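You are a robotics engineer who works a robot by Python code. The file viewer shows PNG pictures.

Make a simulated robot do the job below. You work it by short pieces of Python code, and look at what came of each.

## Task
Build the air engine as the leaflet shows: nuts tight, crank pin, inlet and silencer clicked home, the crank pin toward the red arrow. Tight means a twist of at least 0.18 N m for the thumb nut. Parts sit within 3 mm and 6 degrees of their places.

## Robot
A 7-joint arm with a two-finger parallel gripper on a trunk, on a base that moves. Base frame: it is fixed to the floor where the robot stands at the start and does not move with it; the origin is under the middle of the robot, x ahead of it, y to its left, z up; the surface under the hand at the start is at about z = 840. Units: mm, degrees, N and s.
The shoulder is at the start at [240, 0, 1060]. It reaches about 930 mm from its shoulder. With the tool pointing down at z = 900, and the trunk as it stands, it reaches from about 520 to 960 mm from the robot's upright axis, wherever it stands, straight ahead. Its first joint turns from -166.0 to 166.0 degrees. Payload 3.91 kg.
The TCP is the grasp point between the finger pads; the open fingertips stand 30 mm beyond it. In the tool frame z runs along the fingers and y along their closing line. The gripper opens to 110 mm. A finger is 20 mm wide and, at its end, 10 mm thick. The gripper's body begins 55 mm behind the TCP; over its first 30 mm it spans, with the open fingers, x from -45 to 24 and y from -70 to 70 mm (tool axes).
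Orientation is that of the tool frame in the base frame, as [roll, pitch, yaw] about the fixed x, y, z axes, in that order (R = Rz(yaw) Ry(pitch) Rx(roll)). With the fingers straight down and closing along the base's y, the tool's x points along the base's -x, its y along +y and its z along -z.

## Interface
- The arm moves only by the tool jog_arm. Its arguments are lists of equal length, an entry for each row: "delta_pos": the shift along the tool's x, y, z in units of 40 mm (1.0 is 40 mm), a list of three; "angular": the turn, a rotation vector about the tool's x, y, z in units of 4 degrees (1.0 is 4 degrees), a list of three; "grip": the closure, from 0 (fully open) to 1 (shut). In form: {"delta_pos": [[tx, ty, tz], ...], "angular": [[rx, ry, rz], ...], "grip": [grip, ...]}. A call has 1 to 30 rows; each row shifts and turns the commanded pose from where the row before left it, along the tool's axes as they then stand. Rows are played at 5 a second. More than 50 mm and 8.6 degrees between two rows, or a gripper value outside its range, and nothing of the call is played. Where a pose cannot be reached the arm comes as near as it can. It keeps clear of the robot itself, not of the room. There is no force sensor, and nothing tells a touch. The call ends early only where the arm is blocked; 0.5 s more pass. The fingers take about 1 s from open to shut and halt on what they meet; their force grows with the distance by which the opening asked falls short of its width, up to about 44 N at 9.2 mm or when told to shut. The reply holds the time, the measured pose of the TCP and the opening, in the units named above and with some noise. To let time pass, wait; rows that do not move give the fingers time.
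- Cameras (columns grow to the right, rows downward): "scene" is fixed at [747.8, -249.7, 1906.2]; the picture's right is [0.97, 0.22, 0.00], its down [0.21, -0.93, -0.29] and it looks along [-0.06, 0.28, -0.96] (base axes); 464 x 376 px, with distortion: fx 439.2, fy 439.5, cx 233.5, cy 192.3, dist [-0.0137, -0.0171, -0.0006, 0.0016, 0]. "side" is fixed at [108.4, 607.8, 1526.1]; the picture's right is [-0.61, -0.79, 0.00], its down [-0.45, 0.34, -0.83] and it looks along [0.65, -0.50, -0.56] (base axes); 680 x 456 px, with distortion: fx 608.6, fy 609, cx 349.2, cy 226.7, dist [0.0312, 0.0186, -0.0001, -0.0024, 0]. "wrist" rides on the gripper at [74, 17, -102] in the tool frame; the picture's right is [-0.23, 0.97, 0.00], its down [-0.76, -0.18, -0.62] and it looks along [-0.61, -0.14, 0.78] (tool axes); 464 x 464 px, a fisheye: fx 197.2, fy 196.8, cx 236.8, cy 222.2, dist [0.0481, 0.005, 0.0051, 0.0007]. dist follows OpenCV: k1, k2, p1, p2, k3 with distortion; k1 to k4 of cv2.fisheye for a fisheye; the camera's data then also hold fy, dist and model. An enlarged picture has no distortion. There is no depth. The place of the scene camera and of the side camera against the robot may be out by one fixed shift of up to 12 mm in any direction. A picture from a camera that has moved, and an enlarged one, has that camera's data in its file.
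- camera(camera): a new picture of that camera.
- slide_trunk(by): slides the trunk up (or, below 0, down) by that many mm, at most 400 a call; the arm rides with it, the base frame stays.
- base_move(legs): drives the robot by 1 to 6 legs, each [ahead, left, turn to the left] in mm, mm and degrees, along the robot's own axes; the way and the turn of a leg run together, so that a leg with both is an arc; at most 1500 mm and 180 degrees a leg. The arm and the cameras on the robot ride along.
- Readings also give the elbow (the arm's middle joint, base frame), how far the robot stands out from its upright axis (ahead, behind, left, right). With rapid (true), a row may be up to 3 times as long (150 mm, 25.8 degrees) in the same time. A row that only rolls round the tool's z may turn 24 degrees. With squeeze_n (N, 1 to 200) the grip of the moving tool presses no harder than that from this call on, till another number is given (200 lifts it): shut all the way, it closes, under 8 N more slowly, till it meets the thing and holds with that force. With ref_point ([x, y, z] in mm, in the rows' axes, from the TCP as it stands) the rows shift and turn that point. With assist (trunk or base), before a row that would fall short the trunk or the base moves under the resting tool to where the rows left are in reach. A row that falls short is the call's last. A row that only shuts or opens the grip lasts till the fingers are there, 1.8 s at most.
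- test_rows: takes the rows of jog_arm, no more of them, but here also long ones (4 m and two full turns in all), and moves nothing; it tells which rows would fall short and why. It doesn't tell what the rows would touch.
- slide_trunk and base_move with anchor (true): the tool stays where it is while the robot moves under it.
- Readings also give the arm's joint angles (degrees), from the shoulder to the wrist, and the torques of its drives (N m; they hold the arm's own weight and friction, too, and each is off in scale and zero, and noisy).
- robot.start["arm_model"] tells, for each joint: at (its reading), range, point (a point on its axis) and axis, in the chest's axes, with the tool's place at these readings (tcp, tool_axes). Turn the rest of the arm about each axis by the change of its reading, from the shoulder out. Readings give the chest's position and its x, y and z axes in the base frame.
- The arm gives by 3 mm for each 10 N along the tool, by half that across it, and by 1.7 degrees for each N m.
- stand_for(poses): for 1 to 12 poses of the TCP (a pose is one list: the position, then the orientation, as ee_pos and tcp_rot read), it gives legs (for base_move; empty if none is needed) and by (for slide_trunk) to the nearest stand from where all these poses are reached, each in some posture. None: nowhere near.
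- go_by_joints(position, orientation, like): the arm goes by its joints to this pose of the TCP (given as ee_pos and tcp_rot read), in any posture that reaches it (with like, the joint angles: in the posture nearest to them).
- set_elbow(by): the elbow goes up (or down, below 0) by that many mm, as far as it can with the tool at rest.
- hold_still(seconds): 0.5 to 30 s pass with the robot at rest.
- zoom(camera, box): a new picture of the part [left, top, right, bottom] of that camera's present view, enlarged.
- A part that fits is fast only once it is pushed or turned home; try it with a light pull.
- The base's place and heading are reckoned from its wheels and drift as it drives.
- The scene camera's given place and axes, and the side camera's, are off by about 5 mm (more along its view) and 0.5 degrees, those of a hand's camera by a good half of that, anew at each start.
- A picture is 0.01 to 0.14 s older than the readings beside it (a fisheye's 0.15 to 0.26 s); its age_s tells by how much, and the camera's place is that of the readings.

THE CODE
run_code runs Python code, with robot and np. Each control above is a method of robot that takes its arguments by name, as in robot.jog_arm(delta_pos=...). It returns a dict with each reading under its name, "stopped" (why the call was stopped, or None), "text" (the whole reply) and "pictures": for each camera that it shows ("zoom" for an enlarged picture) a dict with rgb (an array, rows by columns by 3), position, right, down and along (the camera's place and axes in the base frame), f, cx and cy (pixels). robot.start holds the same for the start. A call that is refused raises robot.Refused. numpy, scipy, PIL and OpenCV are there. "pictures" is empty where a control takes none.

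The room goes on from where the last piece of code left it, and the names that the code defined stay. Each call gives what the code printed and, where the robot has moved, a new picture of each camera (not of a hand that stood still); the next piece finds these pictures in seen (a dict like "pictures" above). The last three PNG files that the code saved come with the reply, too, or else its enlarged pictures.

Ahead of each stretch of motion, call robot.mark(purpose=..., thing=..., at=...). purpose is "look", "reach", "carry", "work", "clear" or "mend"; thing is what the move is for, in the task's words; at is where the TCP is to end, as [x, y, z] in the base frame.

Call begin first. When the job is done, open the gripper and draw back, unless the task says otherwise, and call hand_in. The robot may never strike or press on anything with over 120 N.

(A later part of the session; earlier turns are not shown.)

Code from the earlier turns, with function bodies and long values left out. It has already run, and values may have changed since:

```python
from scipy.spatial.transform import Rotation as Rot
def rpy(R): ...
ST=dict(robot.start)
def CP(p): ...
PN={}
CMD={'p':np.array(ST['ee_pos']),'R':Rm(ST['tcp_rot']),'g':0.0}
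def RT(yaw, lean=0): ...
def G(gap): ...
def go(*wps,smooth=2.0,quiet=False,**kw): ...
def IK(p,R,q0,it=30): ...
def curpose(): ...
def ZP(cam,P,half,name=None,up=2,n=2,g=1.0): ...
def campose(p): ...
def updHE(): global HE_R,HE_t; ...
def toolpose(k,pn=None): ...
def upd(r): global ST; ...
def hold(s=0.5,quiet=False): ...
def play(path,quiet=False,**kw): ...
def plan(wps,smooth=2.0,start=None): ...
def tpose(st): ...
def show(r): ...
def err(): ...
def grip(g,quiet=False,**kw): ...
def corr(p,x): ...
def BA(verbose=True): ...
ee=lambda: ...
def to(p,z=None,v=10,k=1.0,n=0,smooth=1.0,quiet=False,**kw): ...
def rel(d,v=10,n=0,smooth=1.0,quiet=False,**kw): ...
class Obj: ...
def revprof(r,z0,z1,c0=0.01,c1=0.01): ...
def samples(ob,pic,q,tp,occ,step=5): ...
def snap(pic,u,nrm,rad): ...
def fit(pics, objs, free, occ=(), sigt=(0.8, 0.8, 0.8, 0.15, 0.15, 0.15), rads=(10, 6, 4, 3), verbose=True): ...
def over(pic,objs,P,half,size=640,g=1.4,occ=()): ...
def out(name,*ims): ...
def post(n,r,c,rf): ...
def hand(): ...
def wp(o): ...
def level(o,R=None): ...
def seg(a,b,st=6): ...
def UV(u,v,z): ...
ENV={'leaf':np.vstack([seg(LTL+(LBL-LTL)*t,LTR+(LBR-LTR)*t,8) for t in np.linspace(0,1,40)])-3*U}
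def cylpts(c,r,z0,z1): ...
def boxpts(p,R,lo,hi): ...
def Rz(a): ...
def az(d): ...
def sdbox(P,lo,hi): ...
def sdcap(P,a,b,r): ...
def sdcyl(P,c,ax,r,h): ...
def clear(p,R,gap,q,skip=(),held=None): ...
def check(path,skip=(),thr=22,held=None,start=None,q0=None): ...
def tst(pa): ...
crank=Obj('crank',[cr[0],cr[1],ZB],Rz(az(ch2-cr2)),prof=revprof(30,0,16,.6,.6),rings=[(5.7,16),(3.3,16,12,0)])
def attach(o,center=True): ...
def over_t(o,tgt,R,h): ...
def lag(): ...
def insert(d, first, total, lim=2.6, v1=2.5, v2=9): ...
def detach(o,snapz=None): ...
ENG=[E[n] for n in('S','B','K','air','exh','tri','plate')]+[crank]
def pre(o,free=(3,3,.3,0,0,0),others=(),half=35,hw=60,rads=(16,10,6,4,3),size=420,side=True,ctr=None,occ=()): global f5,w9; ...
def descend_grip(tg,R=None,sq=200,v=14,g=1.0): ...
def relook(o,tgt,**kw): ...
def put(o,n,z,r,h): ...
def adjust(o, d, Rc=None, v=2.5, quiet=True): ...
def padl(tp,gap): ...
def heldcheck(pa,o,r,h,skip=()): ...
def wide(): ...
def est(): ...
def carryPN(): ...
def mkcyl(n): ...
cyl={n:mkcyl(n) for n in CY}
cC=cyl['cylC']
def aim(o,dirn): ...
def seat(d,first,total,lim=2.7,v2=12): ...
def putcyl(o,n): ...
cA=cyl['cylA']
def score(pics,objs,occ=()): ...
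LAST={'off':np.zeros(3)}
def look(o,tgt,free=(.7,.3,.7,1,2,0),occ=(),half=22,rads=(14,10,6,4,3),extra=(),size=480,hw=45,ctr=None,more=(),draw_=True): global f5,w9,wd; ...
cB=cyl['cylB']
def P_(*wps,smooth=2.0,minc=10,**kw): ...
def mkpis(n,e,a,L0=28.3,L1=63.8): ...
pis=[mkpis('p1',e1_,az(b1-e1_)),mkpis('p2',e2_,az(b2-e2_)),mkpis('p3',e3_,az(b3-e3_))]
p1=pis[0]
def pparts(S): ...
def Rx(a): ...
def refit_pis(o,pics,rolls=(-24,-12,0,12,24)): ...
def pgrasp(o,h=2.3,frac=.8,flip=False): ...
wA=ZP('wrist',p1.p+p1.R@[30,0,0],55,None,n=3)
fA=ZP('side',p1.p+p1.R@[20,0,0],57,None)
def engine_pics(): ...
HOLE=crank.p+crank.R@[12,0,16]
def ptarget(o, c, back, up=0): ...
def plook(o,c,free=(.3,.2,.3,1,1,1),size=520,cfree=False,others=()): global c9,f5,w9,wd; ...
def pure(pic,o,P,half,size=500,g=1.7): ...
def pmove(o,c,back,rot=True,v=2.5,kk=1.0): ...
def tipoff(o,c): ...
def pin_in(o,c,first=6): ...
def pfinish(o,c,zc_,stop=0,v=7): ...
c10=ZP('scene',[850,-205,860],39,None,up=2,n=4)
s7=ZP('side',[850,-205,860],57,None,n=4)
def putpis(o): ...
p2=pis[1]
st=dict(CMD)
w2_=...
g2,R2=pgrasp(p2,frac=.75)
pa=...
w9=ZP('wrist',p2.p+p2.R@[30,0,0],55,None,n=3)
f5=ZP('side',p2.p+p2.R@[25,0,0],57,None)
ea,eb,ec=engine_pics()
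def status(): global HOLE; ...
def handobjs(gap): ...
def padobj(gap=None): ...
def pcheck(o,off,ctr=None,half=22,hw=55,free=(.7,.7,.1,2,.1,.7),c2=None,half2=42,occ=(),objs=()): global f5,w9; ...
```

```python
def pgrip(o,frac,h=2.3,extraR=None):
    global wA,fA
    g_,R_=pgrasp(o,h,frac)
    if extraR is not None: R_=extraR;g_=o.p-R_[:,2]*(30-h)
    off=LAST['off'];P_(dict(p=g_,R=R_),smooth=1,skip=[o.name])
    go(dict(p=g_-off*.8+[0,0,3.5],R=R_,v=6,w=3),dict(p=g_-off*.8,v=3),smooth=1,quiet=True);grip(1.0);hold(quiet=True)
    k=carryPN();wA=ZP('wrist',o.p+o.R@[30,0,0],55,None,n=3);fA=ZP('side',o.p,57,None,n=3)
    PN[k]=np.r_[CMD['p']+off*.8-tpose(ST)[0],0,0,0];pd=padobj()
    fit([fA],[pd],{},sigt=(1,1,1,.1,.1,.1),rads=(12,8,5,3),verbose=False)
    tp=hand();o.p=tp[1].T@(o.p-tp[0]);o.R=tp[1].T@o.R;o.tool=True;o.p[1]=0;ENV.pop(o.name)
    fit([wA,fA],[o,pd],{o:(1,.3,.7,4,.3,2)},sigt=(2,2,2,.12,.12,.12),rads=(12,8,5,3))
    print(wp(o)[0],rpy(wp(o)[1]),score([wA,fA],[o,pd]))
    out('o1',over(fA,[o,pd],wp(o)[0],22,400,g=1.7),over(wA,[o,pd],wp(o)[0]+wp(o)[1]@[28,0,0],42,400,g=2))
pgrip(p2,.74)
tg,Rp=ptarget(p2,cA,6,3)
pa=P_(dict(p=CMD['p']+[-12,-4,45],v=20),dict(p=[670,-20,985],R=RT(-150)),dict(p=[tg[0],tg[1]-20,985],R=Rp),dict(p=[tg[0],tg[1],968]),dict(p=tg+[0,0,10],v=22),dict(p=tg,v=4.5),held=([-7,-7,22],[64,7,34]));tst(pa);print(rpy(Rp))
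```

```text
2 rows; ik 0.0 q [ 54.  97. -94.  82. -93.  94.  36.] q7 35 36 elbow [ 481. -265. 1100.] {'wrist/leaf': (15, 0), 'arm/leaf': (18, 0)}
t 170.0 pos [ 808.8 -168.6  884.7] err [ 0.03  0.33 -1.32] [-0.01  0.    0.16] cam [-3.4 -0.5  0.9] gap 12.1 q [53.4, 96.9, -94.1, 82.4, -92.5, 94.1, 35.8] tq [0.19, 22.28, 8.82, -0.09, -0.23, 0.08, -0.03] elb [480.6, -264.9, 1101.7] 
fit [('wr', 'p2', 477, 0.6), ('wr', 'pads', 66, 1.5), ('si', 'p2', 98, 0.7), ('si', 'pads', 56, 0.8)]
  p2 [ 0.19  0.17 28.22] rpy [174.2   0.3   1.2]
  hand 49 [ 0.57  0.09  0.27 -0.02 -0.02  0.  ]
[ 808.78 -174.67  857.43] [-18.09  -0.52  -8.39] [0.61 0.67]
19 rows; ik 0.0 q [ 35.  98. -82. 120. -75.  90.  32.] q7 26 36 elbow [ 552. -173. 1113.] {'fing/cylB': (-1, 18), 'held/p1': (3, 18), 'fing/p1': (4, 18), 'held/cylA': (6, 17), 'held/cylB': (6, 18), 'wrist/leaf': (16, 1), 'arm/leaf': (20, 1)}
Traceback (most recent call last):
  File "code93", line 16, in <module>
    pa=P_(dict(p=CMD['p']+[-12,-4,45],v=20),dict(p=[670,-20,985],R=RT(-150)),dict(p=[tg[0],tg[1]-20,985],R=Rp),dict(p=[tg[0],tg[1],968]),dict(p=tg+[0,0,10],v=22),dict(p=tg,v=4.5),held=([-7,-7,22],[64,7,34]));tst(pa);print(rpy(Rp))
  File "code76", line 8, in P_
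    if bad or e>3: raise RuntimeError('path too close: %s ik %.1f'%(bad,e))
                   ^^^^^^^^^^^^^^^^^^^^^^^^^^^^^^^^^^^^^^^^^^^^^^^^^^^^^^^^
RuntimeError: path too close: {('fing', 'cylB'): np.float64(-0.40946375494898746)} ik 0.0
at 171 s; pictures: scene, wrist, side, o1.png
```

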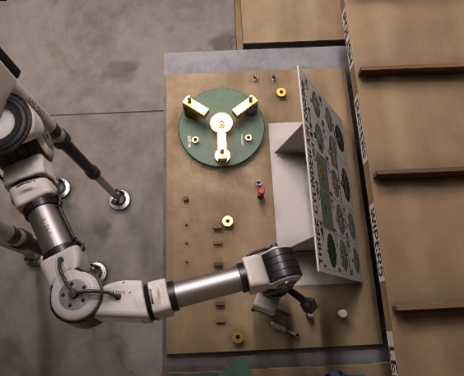

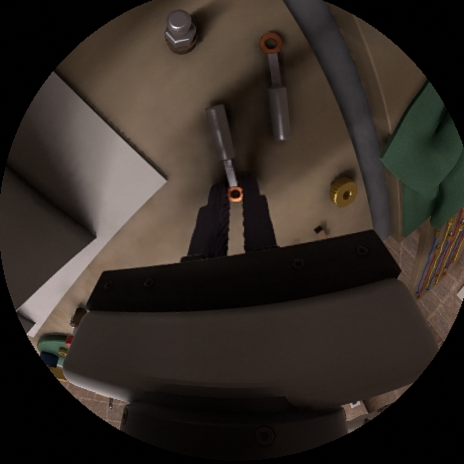

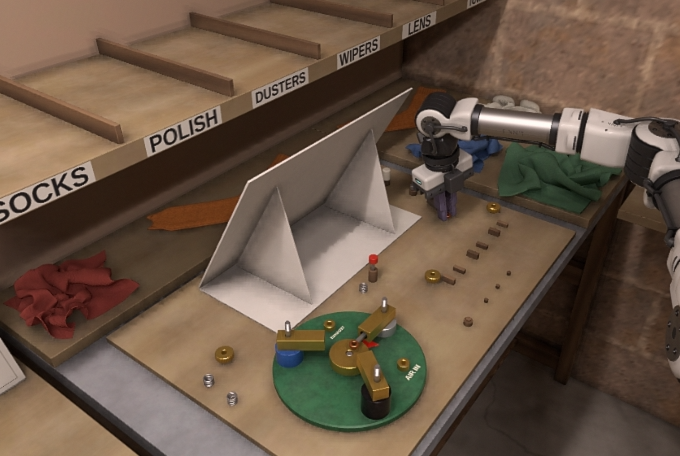

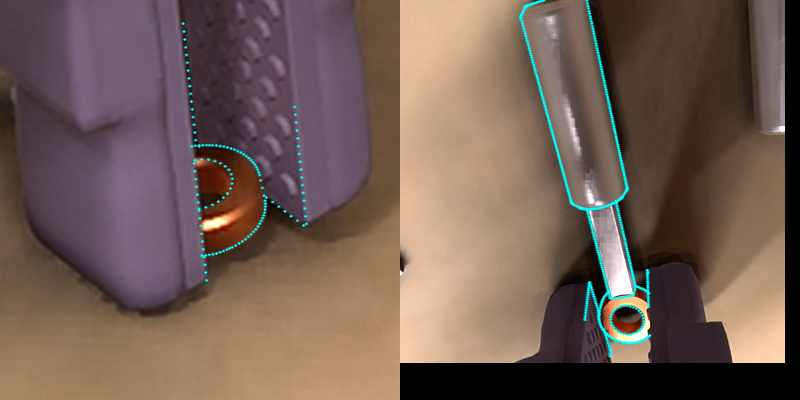

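```python
def ptarget(o,c,back,up=0,ang=0):
    Ro=Rz(rpy(c.R)[2]+180+ang);pe=c.p+c.R@[52,0,10]-Ro@[64+back,0,0]+[0,0,up];R=Ro@o.R.T;return pe-R@o.p,R
q_=IK(*ptarget(p2,cA,6,3),[35,98,-82,120,-75,90,32])[0]
for an in (-7,-6,-5,5):
    for b in (5,-5):
        tg,Rp=ptarget(p2,cA,b,0,an);c=clear(tg,Rp,12.1,q_);print(an,b,{'%s/%s'%k:round(float(v),1) for k,v in sorted(c.items(),key=lambda kv:kv[1])[:3]})
tg,Rp=ptarget(p2,cA,6,3,-6.3)
pa=P_(dict(p=CMD['p']+[-12,-4,45],v=20),dict(p=[670,-20,985],R=RT(-150)),dict(p=[tg[0],tg[1]-20,985],R=Rp),dict(p=[tg[0],tg[1],968]),dict(p=tg+[0,0,10],v=22),dict(p=tg,v=4.5),held=([-7,-7,22],[64,7,34]));tst(pa);print(rpy(Rp))
```

```text
-7 5 {'fing/cylB': 3.9, 'fing/p1': 6.9, 'fing/cylC': 10.3}
-7 -5 {'fing/p1': 3.4, 'fing/cylB': 3.7, 'fing/cylC': 10.6}
-6 5 {'fing/cylB': 2.8, 'fing/p1': 6.3, 'fing/cylC': 11.5}
-6 -5 {'fing/cylB': 2.6, 'fing/p1': 3.3, 'fing/cylC': 11.7}
-5 5 {'fing/cylB': 1.7, 'fing/p1': 5.7, 'fing/crank': 12.5}
-5 -5 {'fing/cylB': 1.5, 'fing/p1': 3.4, 'fing/crank': 12.5}
5 5 {'fing/cylB': -4.2, 'fing/p1': 0.1, 'fing/crank': 13.5}
5 -5 {'fing/cylB': -4.1, 'fing/p1': 0.2, 'fing/crank': 12.7}
19 rows; ik 0.0 q [ 35.  98. -83. 121. -74.  88.  40.] q7 26 40 elbow [ 552. -172. 1118.] {'held/p1': (3, 18), 'fing/cylB': (3, 18), 'held/cylA': (5, 18), 'fing/p1': (9, 18), 'wrist/leaf': (16, 1), 'arm/leaf': (20, 1)}
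every row is in reach
[-174.21    0.14   47.28]
at 171 s; pictures: scene, wrist, side
```

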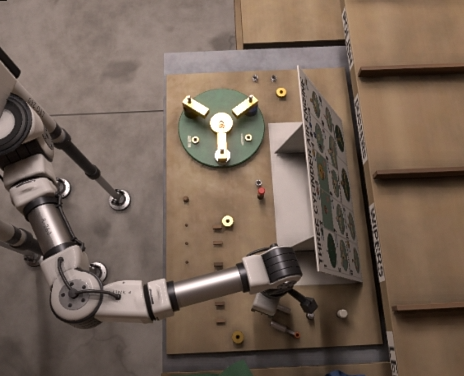

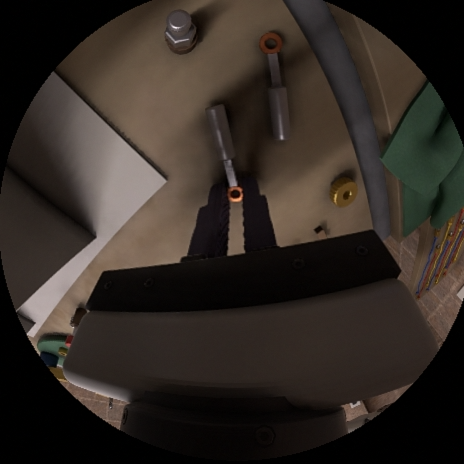

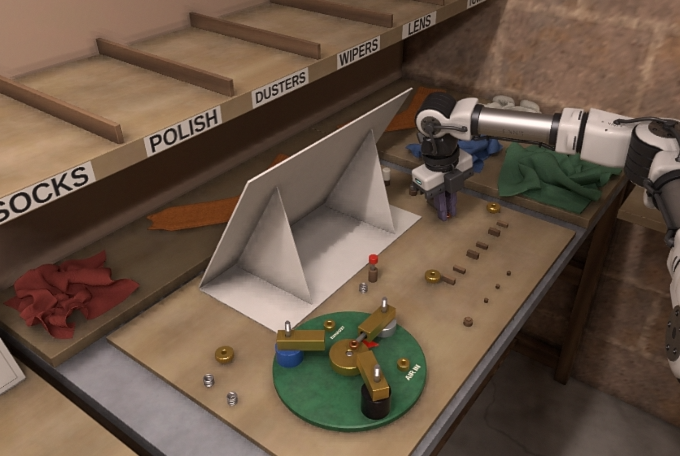

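```python
tg,Rp=ptarget(p2,cA,5.5,4.5,-6.3)
pa=P_(dict(p=CMD['p']+[-12,-4,45],v=20),dict(p=[670,-20,985],R=RT(-150)),dict(p=[tg[0],tg[1]-20,985],R=Rp),dict(p=[tg[0],tg[1],968]),dict(p=tg+[0,0,10],v=22),dict(p=tg,v=4.5))
robot.mark(purpose='carry',thing='piston',at=(HOLE+[0,0,44]).tolist())
play(pa);hold(quiet=True);plook(p2,cA,free=(.4,.2,.5,2,1,1))
```

```text
19 rows; ik 0.0 q [ 35.  99. -82. 121. -74.  88.  40.] q7 26 40 elbow [ 552. -171. 1118.] {'fing/cylB': (4, 18), 'fing/p1': (10, 18), 'wrist/leaf': (16, 1), 'arm/leaf': (20, 1)}
t 174.6 pos [589.9 199.  932. ] err [-0.79 -0.7  -2.28] [ 0.03 -0.02 -0.18] cam [ 0.6 -2.1  1.8] gap 12.1 q [34.5, 97.8, -82.2, 120.8, -74.8, 88.9, 40.0] tq [0.35, 16.73, 10.04, -0.16, -0.11, -0.06, -0.07] elb [552.5, -170.7, 1116.7] 
p2 in hand [ 0.31  0.14 28.44] [174.66   0.08   1.08] | eye [589.3  200.68 905.36] rpy [ 0.25 -0.41 46.15] | tip-mouth [-5.87 -0.32  4.16] eye-mouth [-69.49   6.64   3.94] eye-hole [-21.91 -17.27  19.56] cyl [   0.5     0.17 -127.62] | hand-cmd [ 0.18 -1.18 -0.6 ] scores [0.72, 0.73, 0.73] [0.73 0.72 0.79 0.67]
at 175 s; pictures: scene, wrist, side, o1.png
```

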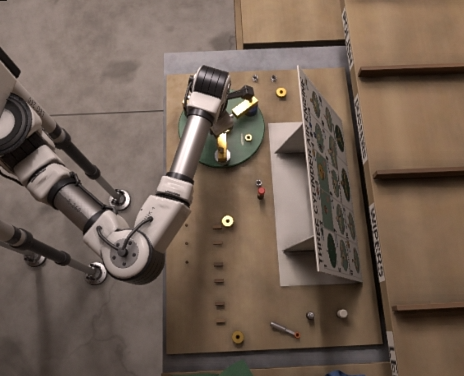

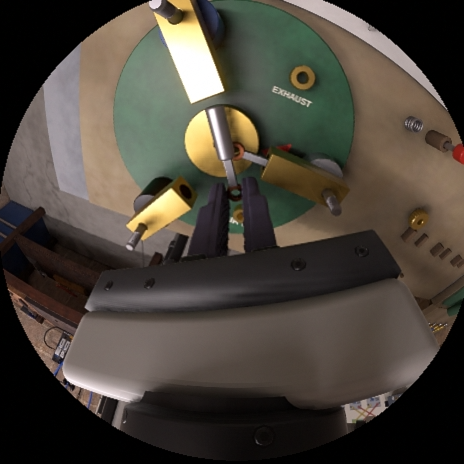

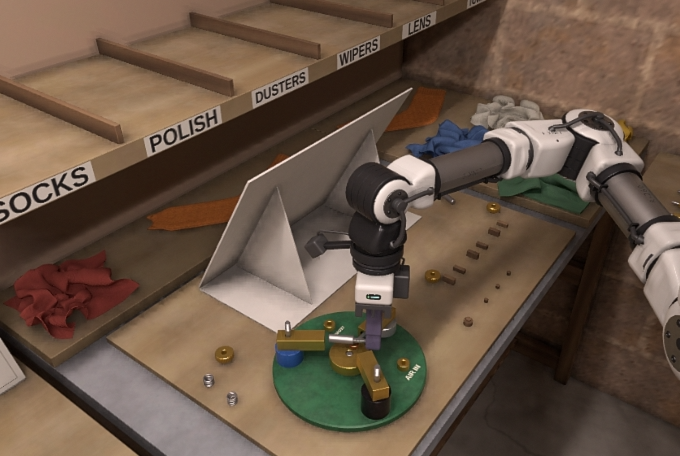

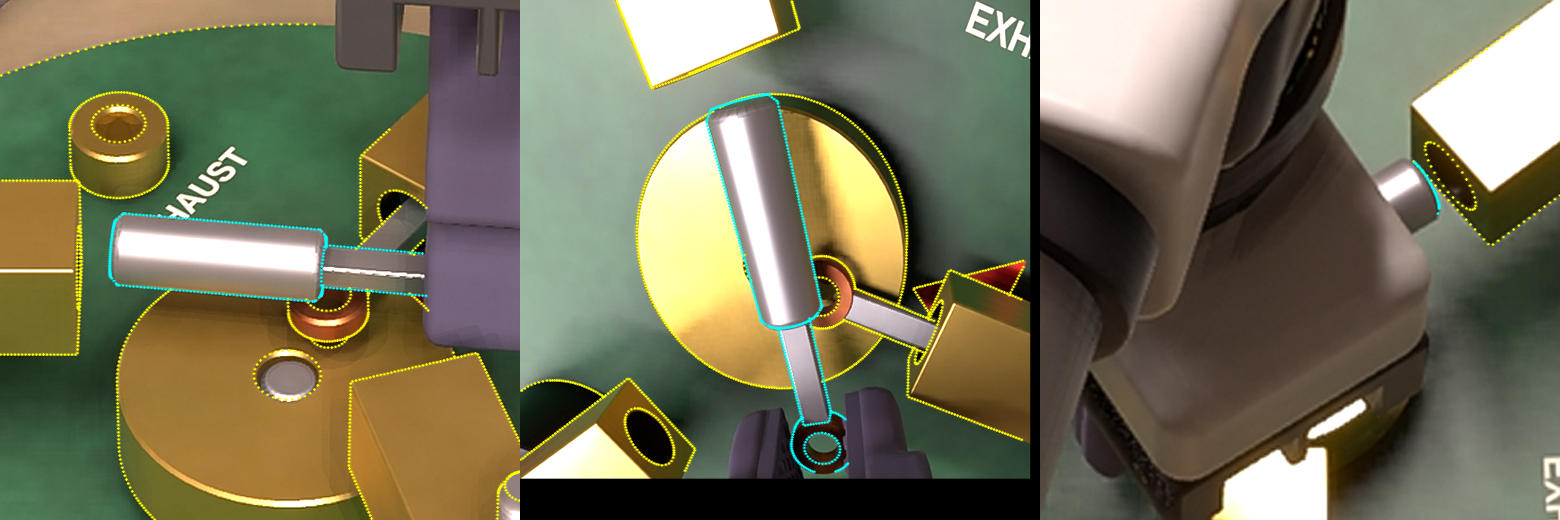

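```python
pmove(p2,cA,1.5,rot=False);hold(quiet=True);plook(p2,cA,free=(.15,.1,.15,.4,.3,.3),size=300)
t=tipoff(p2,cA)
if np.hypot(t[1],t[2])<1.1: pin_in(p2,cA,5)
```

```text
p2 in hand [ 0.26  0.14 28.46] [174.67   0.04   1.07] | eye [592.29 204.13 901.91] rpy [ 0.26 -0.44 46.17] | tip-mouth [-1.32 -0.53  0.71] eye-mouth [-64.95   6.4    0.47] eye-hole [-18.92 -13.83  16.1 ] cyl [   0.5     0.17 -127.62] | hand-cmd [ 0.74 -1.36  0.11] scores [0.72, 0.72, 0.72] [0.75 0.69 0.75 0.7 ]
t 177.9 pos [596.4 209.1 930. ] err [-0.27  0.5   0.42] [ 0.03 -0.02 -0.28] cam [ 0.8 -2.8 -0.7] gap 12.1 q [32.7, 97.7, -83.0, 119.2, -75.4, 88.5, 40.0] tq [-0.53, 18.66, 9.92, -0.3, -0.12, -0.09, 0.0] elb [559.3, -161.3, 1117.0] 
p2 in hand [-0.08  0.12 28.7 ] [174.67   0.07   1.03] | eye [594.65 210.39 901.33] rpy [ 0.22 -0.44 46.15] | tip-mouth [4.88 0.04 0.19] eye-mouth [-58.94   4.83  -0.15] eye-hole [-16.56  -7.57  15.53] cyl [   0.54    0.1  -129.56] | hand-cmd [-0.19 -0.12  0.33] scores [0.73, 0.73] [0.77 0.73 0.77 0.65]
at 178 s; pictures: scene, wrist, side, o1.png
```

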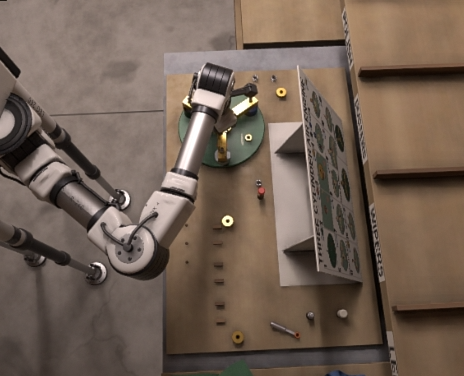

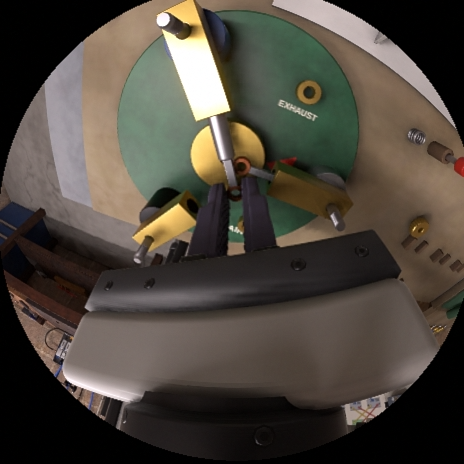

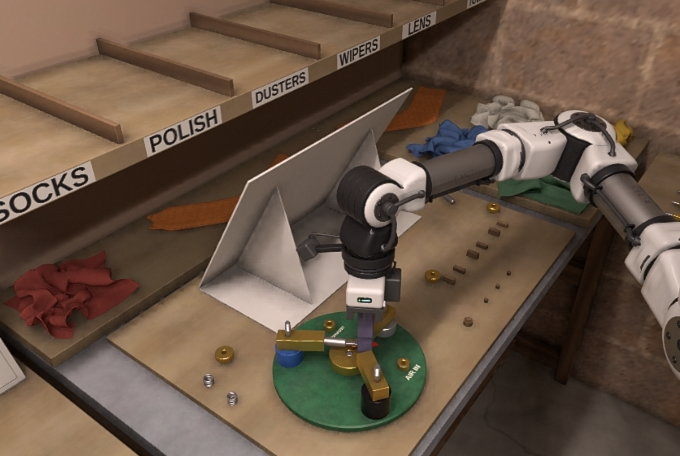

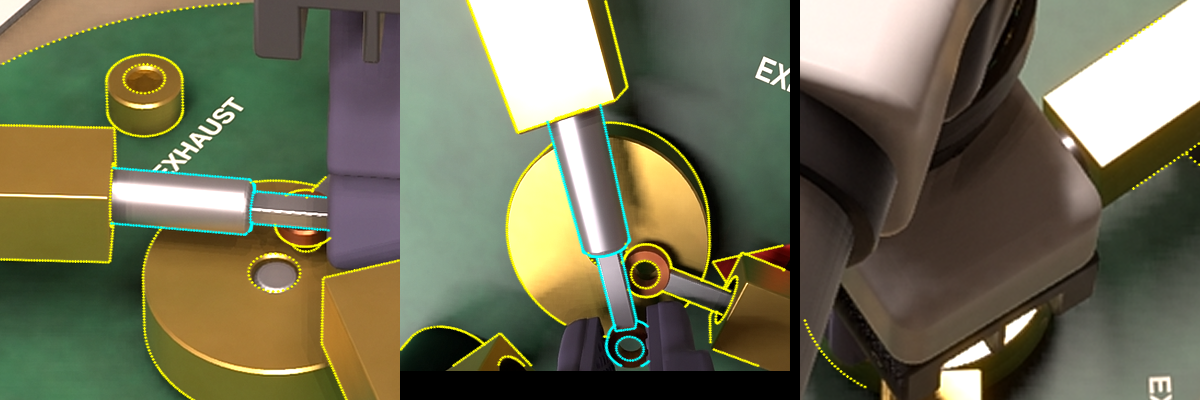

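```python
def pwp(o,c,eye,z,**kw):
    # command that puts the eye at 'eye', the piston level and pointing at c's post
    pe,Re=wp(o);dirv=c.p-np.array([eye[0],eye[1],0]);dirv[2]=0;dirv/=np.linalg.norm(dirv)
    Q=Rot.from_rotvec(np.cross(Re[:,0],dirv)).as_matrix();R=Q@CMD['R'];c0=CMD['p']+CMD['R']@o.p
    return dict(p=c0+np.array([eye[0],eye[1],z])-pe-R@o.p,R=R,**kw)
pe=wp(p2)[0];dv=cA.p-pe;dv[2]=0;dv/=np.linalg.norm(dv);zb_=901.5
mid=HOLE+np.array([.1,-.05,0])
pa=P_(pwp(p2,cA,pe+dv*3,zb_,v=2,w=1),pwp(p2,cA,pe+dv*10,zb_,v=4,w=1.5),pwp(p2,cA,mid,zb_,v=3,w=1.5),smooth=1,skip=['cylA']);play(pa)
cA.R=Rz(-127.6);hold(quiet=True);plook(p2,cA,free=(.3,.1,.3,.6,1,.6),size=460,cfree=True)
```

```text
8 rows; ik 0.0 q [ 30.  97. -84. 115. -75.  90.  32.] q7 32 39 elbow [ 566. -149. 1111.] {'fing/p1': (3, 0), 'fing/cylB': (5, 2), 'fing/cylC': (10, 0)}
t 180.2 pos [612.3 217.  928.6] err [-1.34  0.46 -1.14] [ 0.1  -0.16 -0.27] cam [-0.3 -2.5  0.7] gap 12.1 q [30.3, 97.4, -83.6, 114.9, -75.6, 90.0, 32.0] tq [0.35, 18.86, 9.47, -0.53, -0.17, 0.14, -0.04] elb [565.8, -148.2, 1111.8] 
p2 in hand [-0.09  0.13 28.73] [174.74   0.52   0.96] | eye [611.5  218.32 900.94] rpy [ 0.14 -0.38 52.32] | tip-mouth [21.85 -0.19 -0.26] eye-mouth [-42.15  -0.13  -0.31] eye-hole [ 0.29  0.36 15.13] cyl [   0.47    0.33 -127.62] | hand-cmd [-0.    0.33 -0.19] scores [0.73, 0.73] [0.79 0.75 0.79 0.59]
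at 181 s; pictures: scene, wrist, side, o1.png
```

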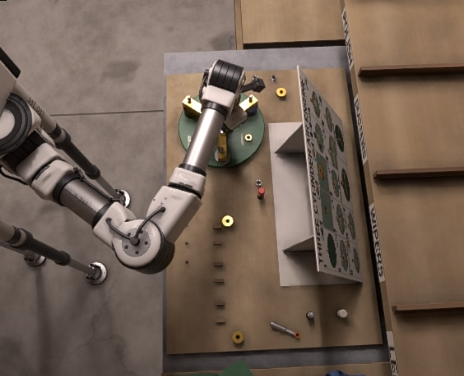

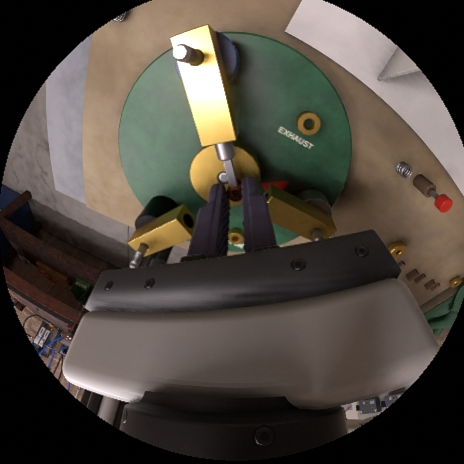

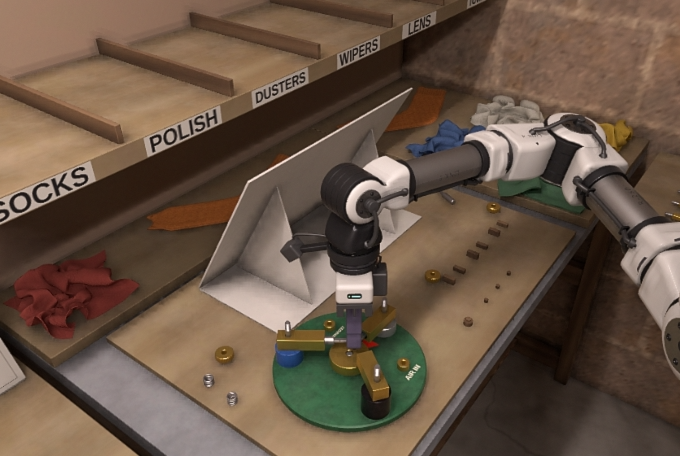

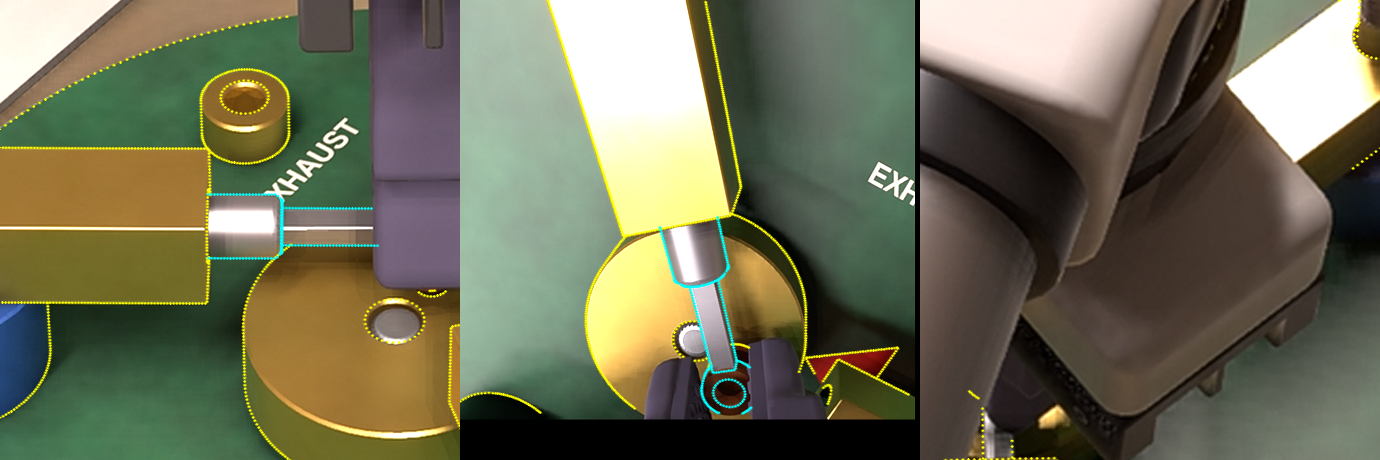

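```python
putpis(p2);cA.R=Rz(-127.6);ENV['cylA']=boxpts(cA.p,cA.R,[-16,-11,0],[52,11,20])
p3=pis[2]
for fr in (.3,.5,.7):
    g3,R3=pgrasp(p3,frac=fr)
    st=dict(CMD);st['g']=G(17.5)
    w3_=[dict(p=CMD['p']-CMD['R'][:,2]*10,v=7),dict(p=CMD['p']-CMD['R'][:,2]*10+[0,0,40],v=25),dict(p=[680,-40,985],R=RT(-80),g=G(21)),dict(p=g3+[-90,-25,70],R=Rz(-14)@R3),dict(p=g3+[-8,-3,26],R=R3,v=30),dict(p=g3+[0,0,14],v=8)]
    pa=plan(w3_+[dict(p=g3)],start=st);check(pa,start=st,thr=30)
    tst(pa)
```

```text
24 rows; ik 0.0 q [  39.   90.  -84.   43.  -99.   96. -166.] q7 -166 32 elbow [ 540. -202. 1065.] {'fing/p2': (2, 0), 'fing/cylB': (3, 0), 'fing/p3': (3, 22), 'fing/p1': (4, 0), 'fing/crank': (13, 0)}
every row is in reach
24 rows; ik 0.0 q [  39.   91.  -85.   44. -101.   96. -165.] q7 -165 32 elbow [ 542. -199. 1067.] {'fing/p2': (2, 0), 'fing/cylB': (3, 0), 'fing/p3': (3, 22), 'fing/p1': (4, 0), 'fing/crank': (13, 0), 'fing/inlet': (14, 23), 'wrist/leaf': (17, 23)}
every row is in reach
24 rows; ik 0.0 q [  38.   91.  -87.   45. -102.   96. -164.] q7 -164 32 elbow [ 544. -196. 1070.] {'fing/p2': (2, 0), 'fing/p3': (2, 22), 'fing/cylB': (3, 0), 'wrist/leaf': (3, 23), 'fing/p1': (4, 0), 'fing/inlet': (12, 23), 'fing/crank': (13, 0), 'arm/leaf': (22, 21)}
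every row is in reach
at 181 s; pictures: scene, wrist, side
```

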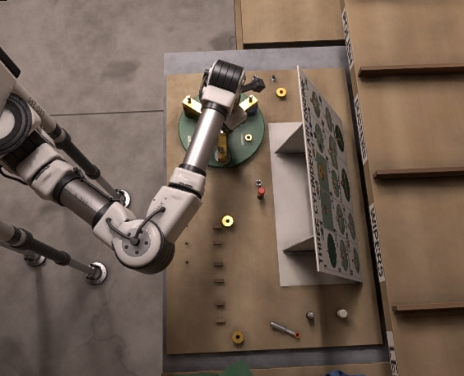

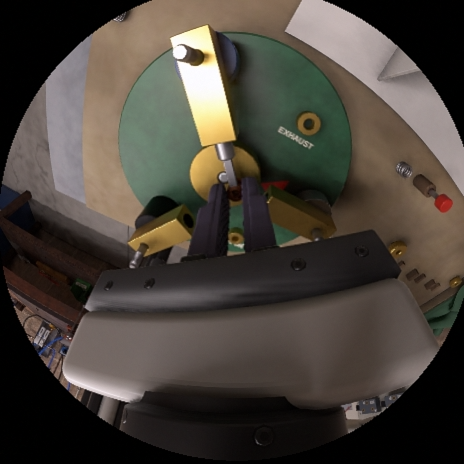

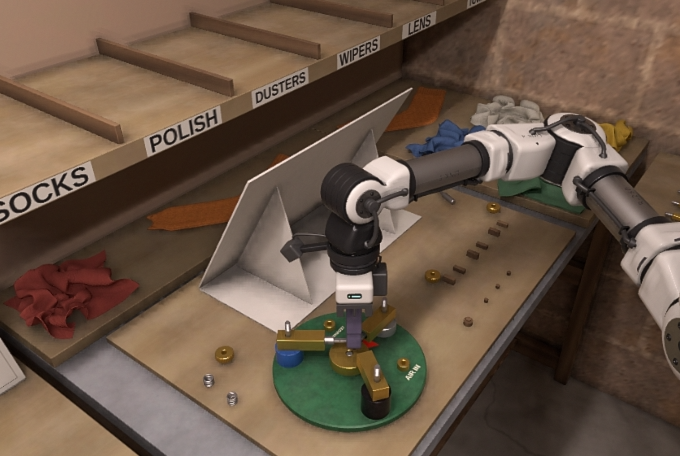

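```python
robot.mark(purpose='clear',thing='piston',at=(CMD['p']+[0,0,50]).tolist())
grip(G(17.5),quiet=True)
g3,R3=pgrasp(p3,frac=.53)
pa=P_(dict(p=CMD['p']-CMD['R'][:,2]*10,v=6),dict(p=CMD['p']-CMD['R'][:,2]*10+[0,0,42],v=25),dict(p=[680,-40,985],R=RT(-80),g=G(21)),dict(p=g3+[-90,-25,70],R=Rz(-14)@R3),dict(p=g3+[-8,-3,28],R=R3,v=30),dict(p=g3+[0,0,17],v=8))
robot.mark(purpose='reach',thing='piston',at=g3.tolist())
play(pa);hold(quiet=True)
pcheck(p3,np.array([0,0,-2.]))
ea,eb,ec=engine_pics()
def refit_engine(ps):
    fit([ea,eb,ec],ENG,{**{o:(.3,.3,.3,1,1,1) for o in cyl.values()},crank:(.2,.2,.1,0,0,2),**{o:(.7,.7,1.5,3,2,1) for o in ps}},sigt=None,rads=(12,8,5,3),verbose=False);status()
    out('o2',over(eb,[crank]+ps,HOLE+[0,0,10],26,460),over(ec,[crank]+ps,HOLE+[0,0,10],26,460,g=1))
refit_engine([p1,p2])
```

```text
24 rows; ik 0.0 q [  39.   92.  -85.   44. -100.   97. -165.] q7 -165 32 elbow [ 543. -197. 1076.] {'fing/p2': (2, 0), 'fing/cylB': (3, 0), 'fing/p1': (4, 0), 'fing/p3': (9, 23), 'wrist/leaf': (17, 23)}
t 186.8 pos [ 898.8 -228.4  900.9] err [ 0.55 -0.88 -1.78] [0.22 0.27 0.03] cam [-0.1  0.9  1. ] gap 21.1 q [38.7, 95.3, -93.4, 43.8, -91.5, 93.6, -165.2] tq [0.42, 29.27, 6.7, 0.22, -0.28, 0.05, -0.05] elb [543.0, -197.2, 1092.9] 
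[0.59, 0.62, 0.62] hand-cmd [ 1.   -1.45 -1.55] p3 in hand [ 0.99  3.52 42.8 ] moved [ 0.12  0.2  -0.  ] [ 15.04   0.49 169.74]
crank [607.89 229.5  869.77] -73.6 [('cylA', [0.4, 1.6, -127.7]), ('cylB', [0.2, 0.4, 104.7]), ('cylC', [0.6, -0.1, -19.8])] [('p1', [0.29, -0.34, 6.09], [-0.3, -1.9, -75.2]), ('p2', [-0.02, 0.53, 13.47], [0.3, -0.8, 51.8])]
at 187 s; pictures: scene, wrist, side, o1.png, o2.png
```

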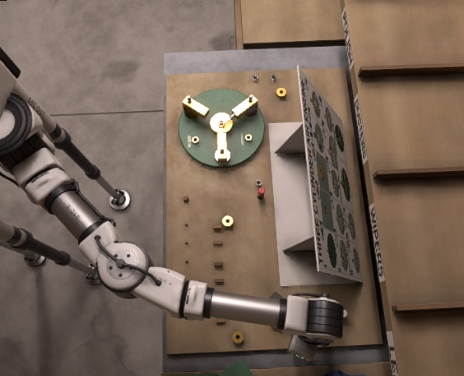

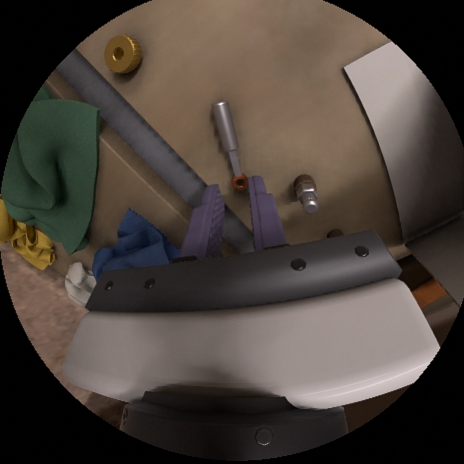

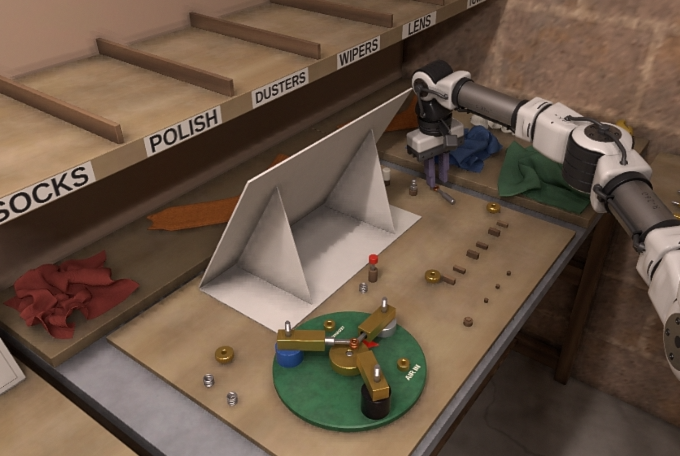

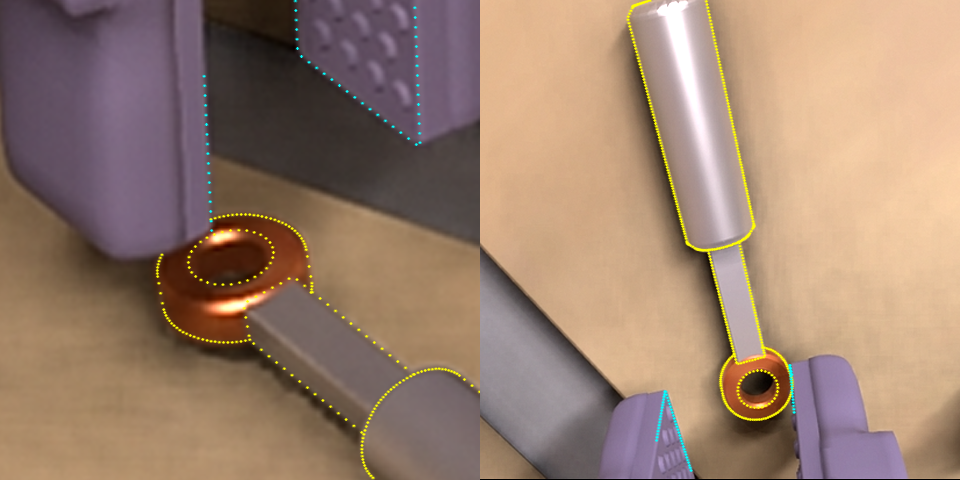

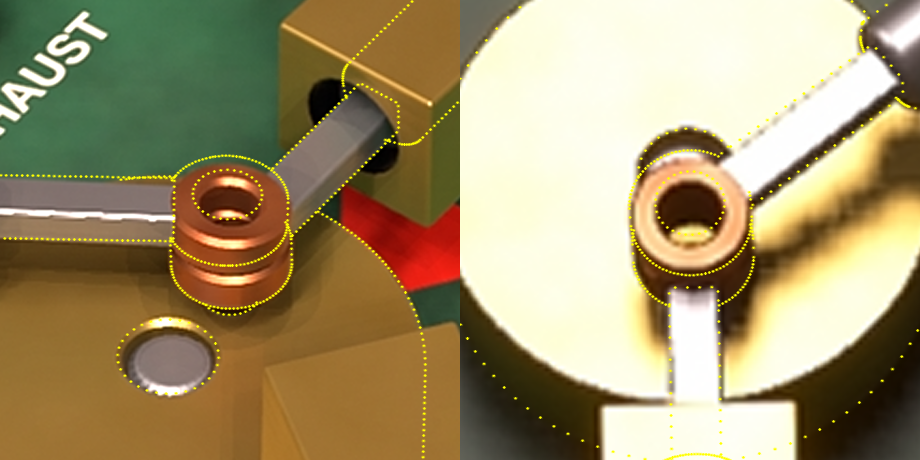

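```python
pgrip(p3,.53)
p2.p[2]-=1.2;p2.R=Rz(52.3)@Rot.from_euler('y',-3.5,degrees=True).as_matrix();cA.R=Rz(-127.7)@Rot.from_euler('y',1,degrees=True).as_matrix()
refit_engine([p1,p2])
```

```text
2 rows; ik 0.0 q [  39.   94.  -94.   45.  -92.   92. -164.] q7 -165 -164 elbow [ 542. -199. 1084.] {'wrist/leaf': (16, 1)}
t 189.3 pos [ 897.3 -226.9  884.4] err [-0.27 -0.64 -2.53] [0.01 0.2  0.06] cam [0.7 0.4 0.9] gap 12.1 q [39.1, 94.2, -93.9, 44.8, -91.9, 92.5, -164.5] tq [-0.17, 29.05, 7.02, 0.17, -0.19, 0.16, -0.08] elb [540.3, -198.4, 1082.5] 
fit [('wr', 'p3', 486, 0.7), ('wr', 'pads', 71, 2.1), ('si', 'p3', 254, 0.8), ('si', 'pads', 53, 0.3)]
  p3 [ 0.48  0.03 27.11] rpy [-173.7   -0.5    0.5]
  hand 55 [ 1.   -0.17  1.18  0.01  0.02  0.03]
[ 897.07 -230.64  858.73] [ 14.25   0.37 169.36] [0.49 0.77]
crank [607.9  229.5  869.74] -73.1 [('cylA', [0.3, 1.8, -127.7]), ('cylB', [0.2, 0.4, 104.7]), ('cylC', [0.6, -0.1, -19.8])] [('p1', [0.2, -0.36, 6.09], [-0.5, -1.7, -75.1]), ('p2', [-0.16, 0.25, 12.1], [-0.4, -3.4, 52.1])]
at 190 s; pictures: scene, wrist, side, o1.png, o2.png
```

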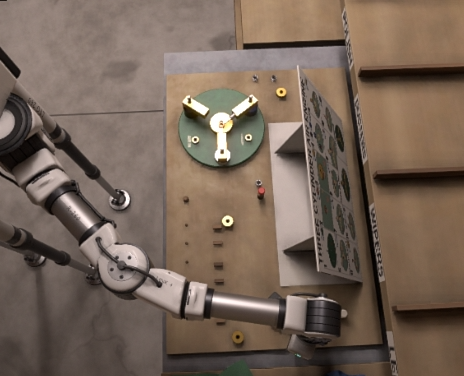

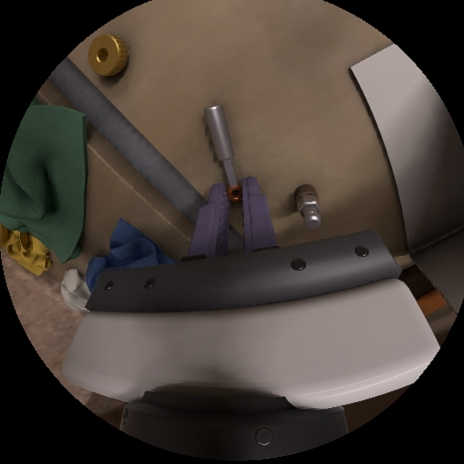

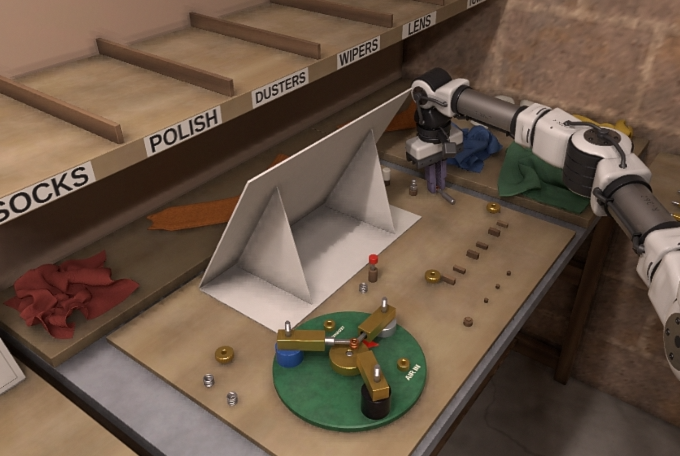

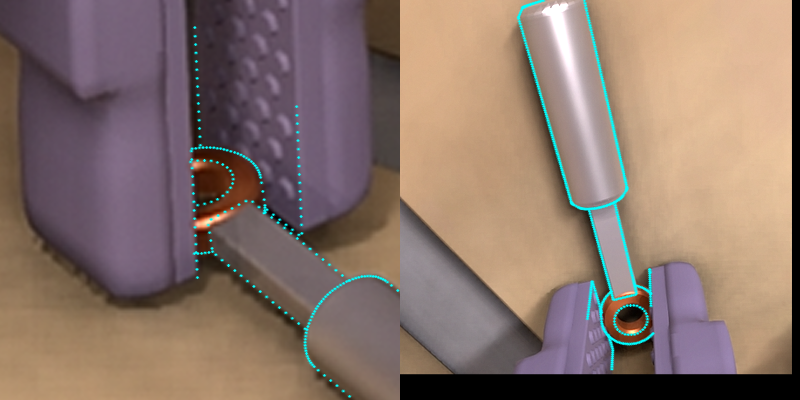

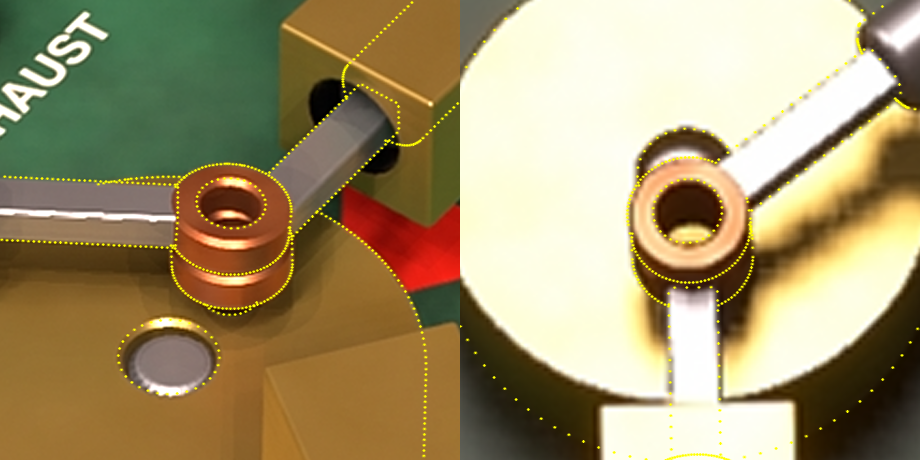

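```python
crank.R=Rz(-74.0);crank.p[2]=869.83;HOLE=crank.p+crank.R@[12,0,16]
ENV['p2']=np.vstack([cylpts(p2.p,7,p2.p[2]-2.5,p2.p[2]+2.5),boxpts(p2.p,p2.R,[6,-3,-2.5],[28,3,2.5]),boxpts(p2.p,p2.R,[28,-6,-6],[45,6,6])])
tg,Rp=ptarget(p3,cC,5.5,4.5);print(rpy(Rp))
c=clear(*ptarget(p3,cC,1,0),12.1,IK(tg,Rp,[35,98,-82,120,-75,90,-80])[0]);print({'%s/%s'%k:round(float(v),1) for k,v in sorted(c.items(),key=lambda kv:kv[1])[:3]})
pa=P_(dict(p=CMD['p']+[-8,-5,40],v=20),dict(p=[780,-215,965],R=Rz(-12)@CMD['R']),dict(p=[670,-20,990],R=Rp),dict(p=[tg[0],tg[1]-20,992]),dict(p=[tg[0],tg[1],975]),dict(p=tg+[0,0,10],v=22),dict(p=tg,v=4.5),held=([-7,-7,21],[64,7,34]));tst(pa)
robot.mark(purpose='carry',thing='piston',at=(HOLE+[0,0,52]).tolist())
play(pa);hold(quiet=True);plook(p3,cC,free=(.4,.2,.5,2,1,1))
```

```text
[173.74  -0.46 160.76]
{'fing/cylB': 2.9, 'fing/p1': 8.1, 'fing/p2': 8.5}
22 rows; ik 0.0 q [ 34. 103. -85. 116. -77.  82. -78.] q7 -164 -78 elbow [ 549. -168. 1146.] {'held/cylC': (6, 18), 'held/p2': (7, 21), 'fing/cylB': (7, 21), 'held/cylB': (8, 21), 'wrist/leaf': (11, 4)}
every row is in reach
t 194.3 pos [634.9 205.  941. ] err [-0.7  -0.95 -0.89] [ 0.18  0.09 -0.06] cam [ 2.4 -0.8  0.4] gap 12.1 q [34.6, 102.7, -84.5, 116.4, -77.0, 82.9, -78.2] tq [-0.14, 17.74, 10.59, -0.8, -0.15, -0.13, -0.12] elb [546.2, -170.6, 1142.2] 
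p3 in hand [ 0.4   0.14 28.09] [-173.85   -1.08    0.32] | eye [637.2  208.04 913.45] rpy [ -0.43   0.19 160.34] | tip-mouth [-7.03  0.65  2.78] eye-mouth [-71.03   0.44   2.89] eye-hole [26.   -9.92 27.62] cyl [  0.57  -0.1  -19.83] | hand-cmd [ 1.27 -1.35 -0.56] scores [0.73, 0.73, 0.73] [0.73 0.74 0.76 0.69]
at 195 s; pictures: scene, wrist, side, o1.png
```

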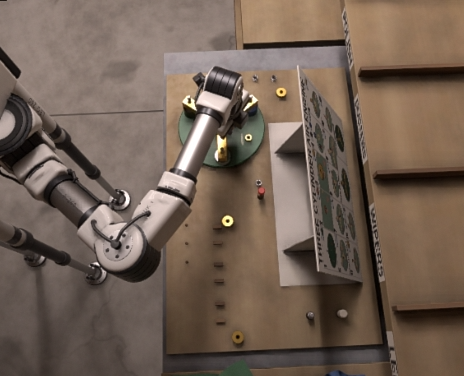

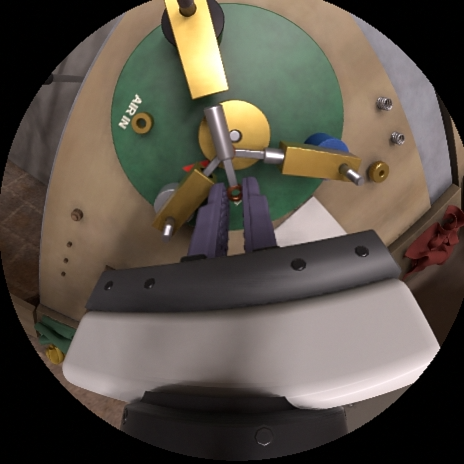

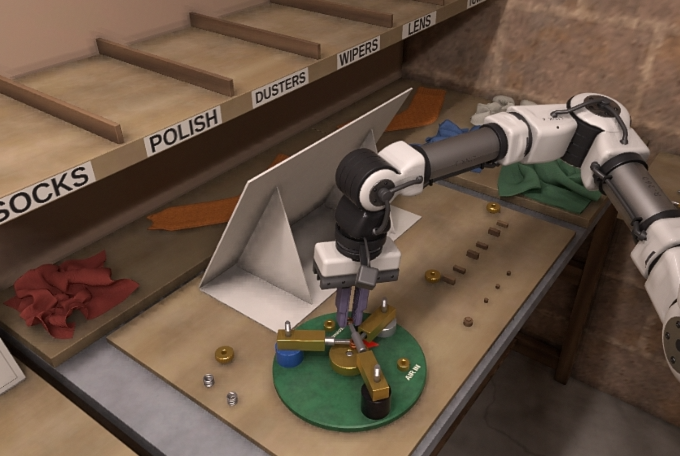

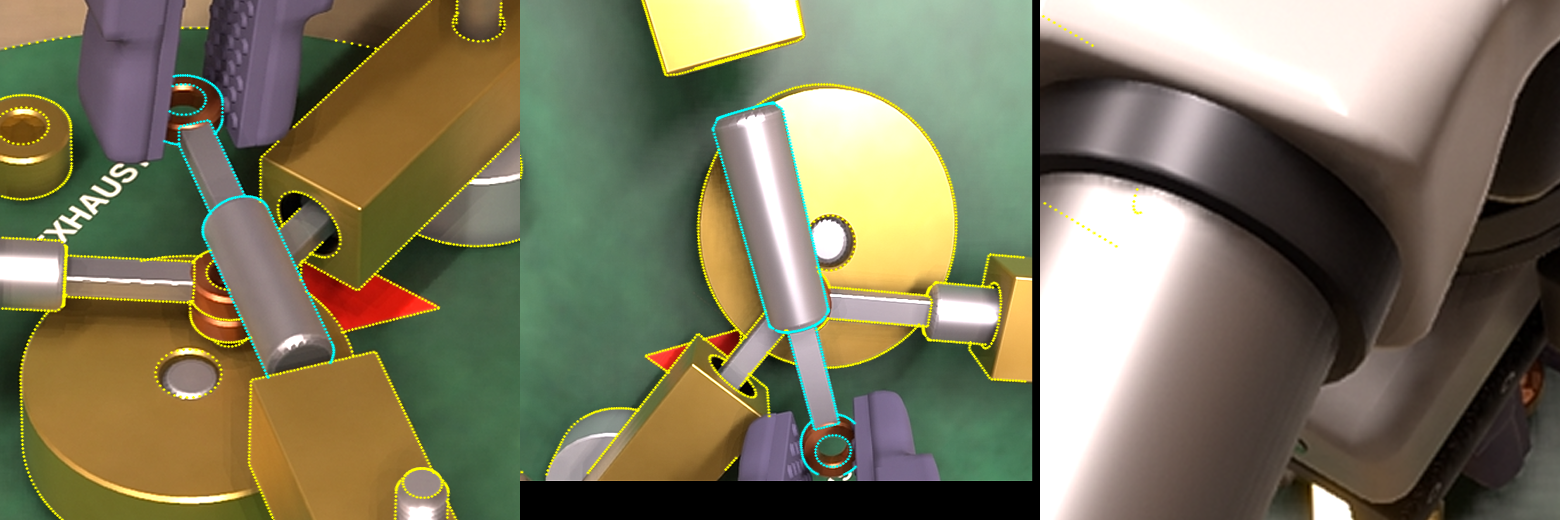

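```python
pmove(p3,cC,1.6,rot=False);hold(quiet=True);plook(p3,cC,free=(.15,.1,.15,.4,.3,.3),size=300)
t=tipoff(p3,cC)
if np.hypot(t[1],t[2])<1.1: pin_in(p3,cC,5.5)
```

```text
p3 in hand [ 0.39  0.11 28.1 ] [-173.87   -1.07    0.33] | eye [632.06 211.47 910.86] rpy [ -0.43   0.05 160.35] | tip-mouth [-1.03 -0.81  0.34] eye-mouth [-65.03  -1.01   0.29] eye-hole [20.86 -6.5  25.03] cyl [  0.57  -0.1  -19.83] | hand-cmd [ 1.07 -0.38 -0.35] scores [0.73, 0.73, 0.73] [0.75 0.73 0.77 0.65]
t 197.6 pos [624.6 209.2 937.6] err [ 0.24 -0.84 -1.21] [ 0.18  0.09 -0.06] cam [0.6 0.5 1. ] gap 12.1 q [34.3, 102.8, -84.5, 118.2, -77.1, 82.4, -76.2] tq [0.28, 17.91, 10.26, -0.59, -0.1, -0.07, -0.01] elb [547.7, -169.3, 1140.6] 
p3 in hand [ 0.37  0.09 28.15] [-173.99   -1.1     0.36] | eye [625.4  212.38 910.59] rpy [ -0.56   0.14 160.33] | tip-mouth [ 5.5   0.16 -0.17] eye-mouth [-58.5   -0.73  -0.36] eye-hole [14.2  -5.58 24.76] cyl [  0.7   -0.3  -20.47] | hand-cmd [ 0.72 -1.06 -0.28] scores [0.71, 0.71, 0.71] [0.75 0.71 0.73 0.65]
at 198 s; pictures: scene, wrist, side, o1.png
```

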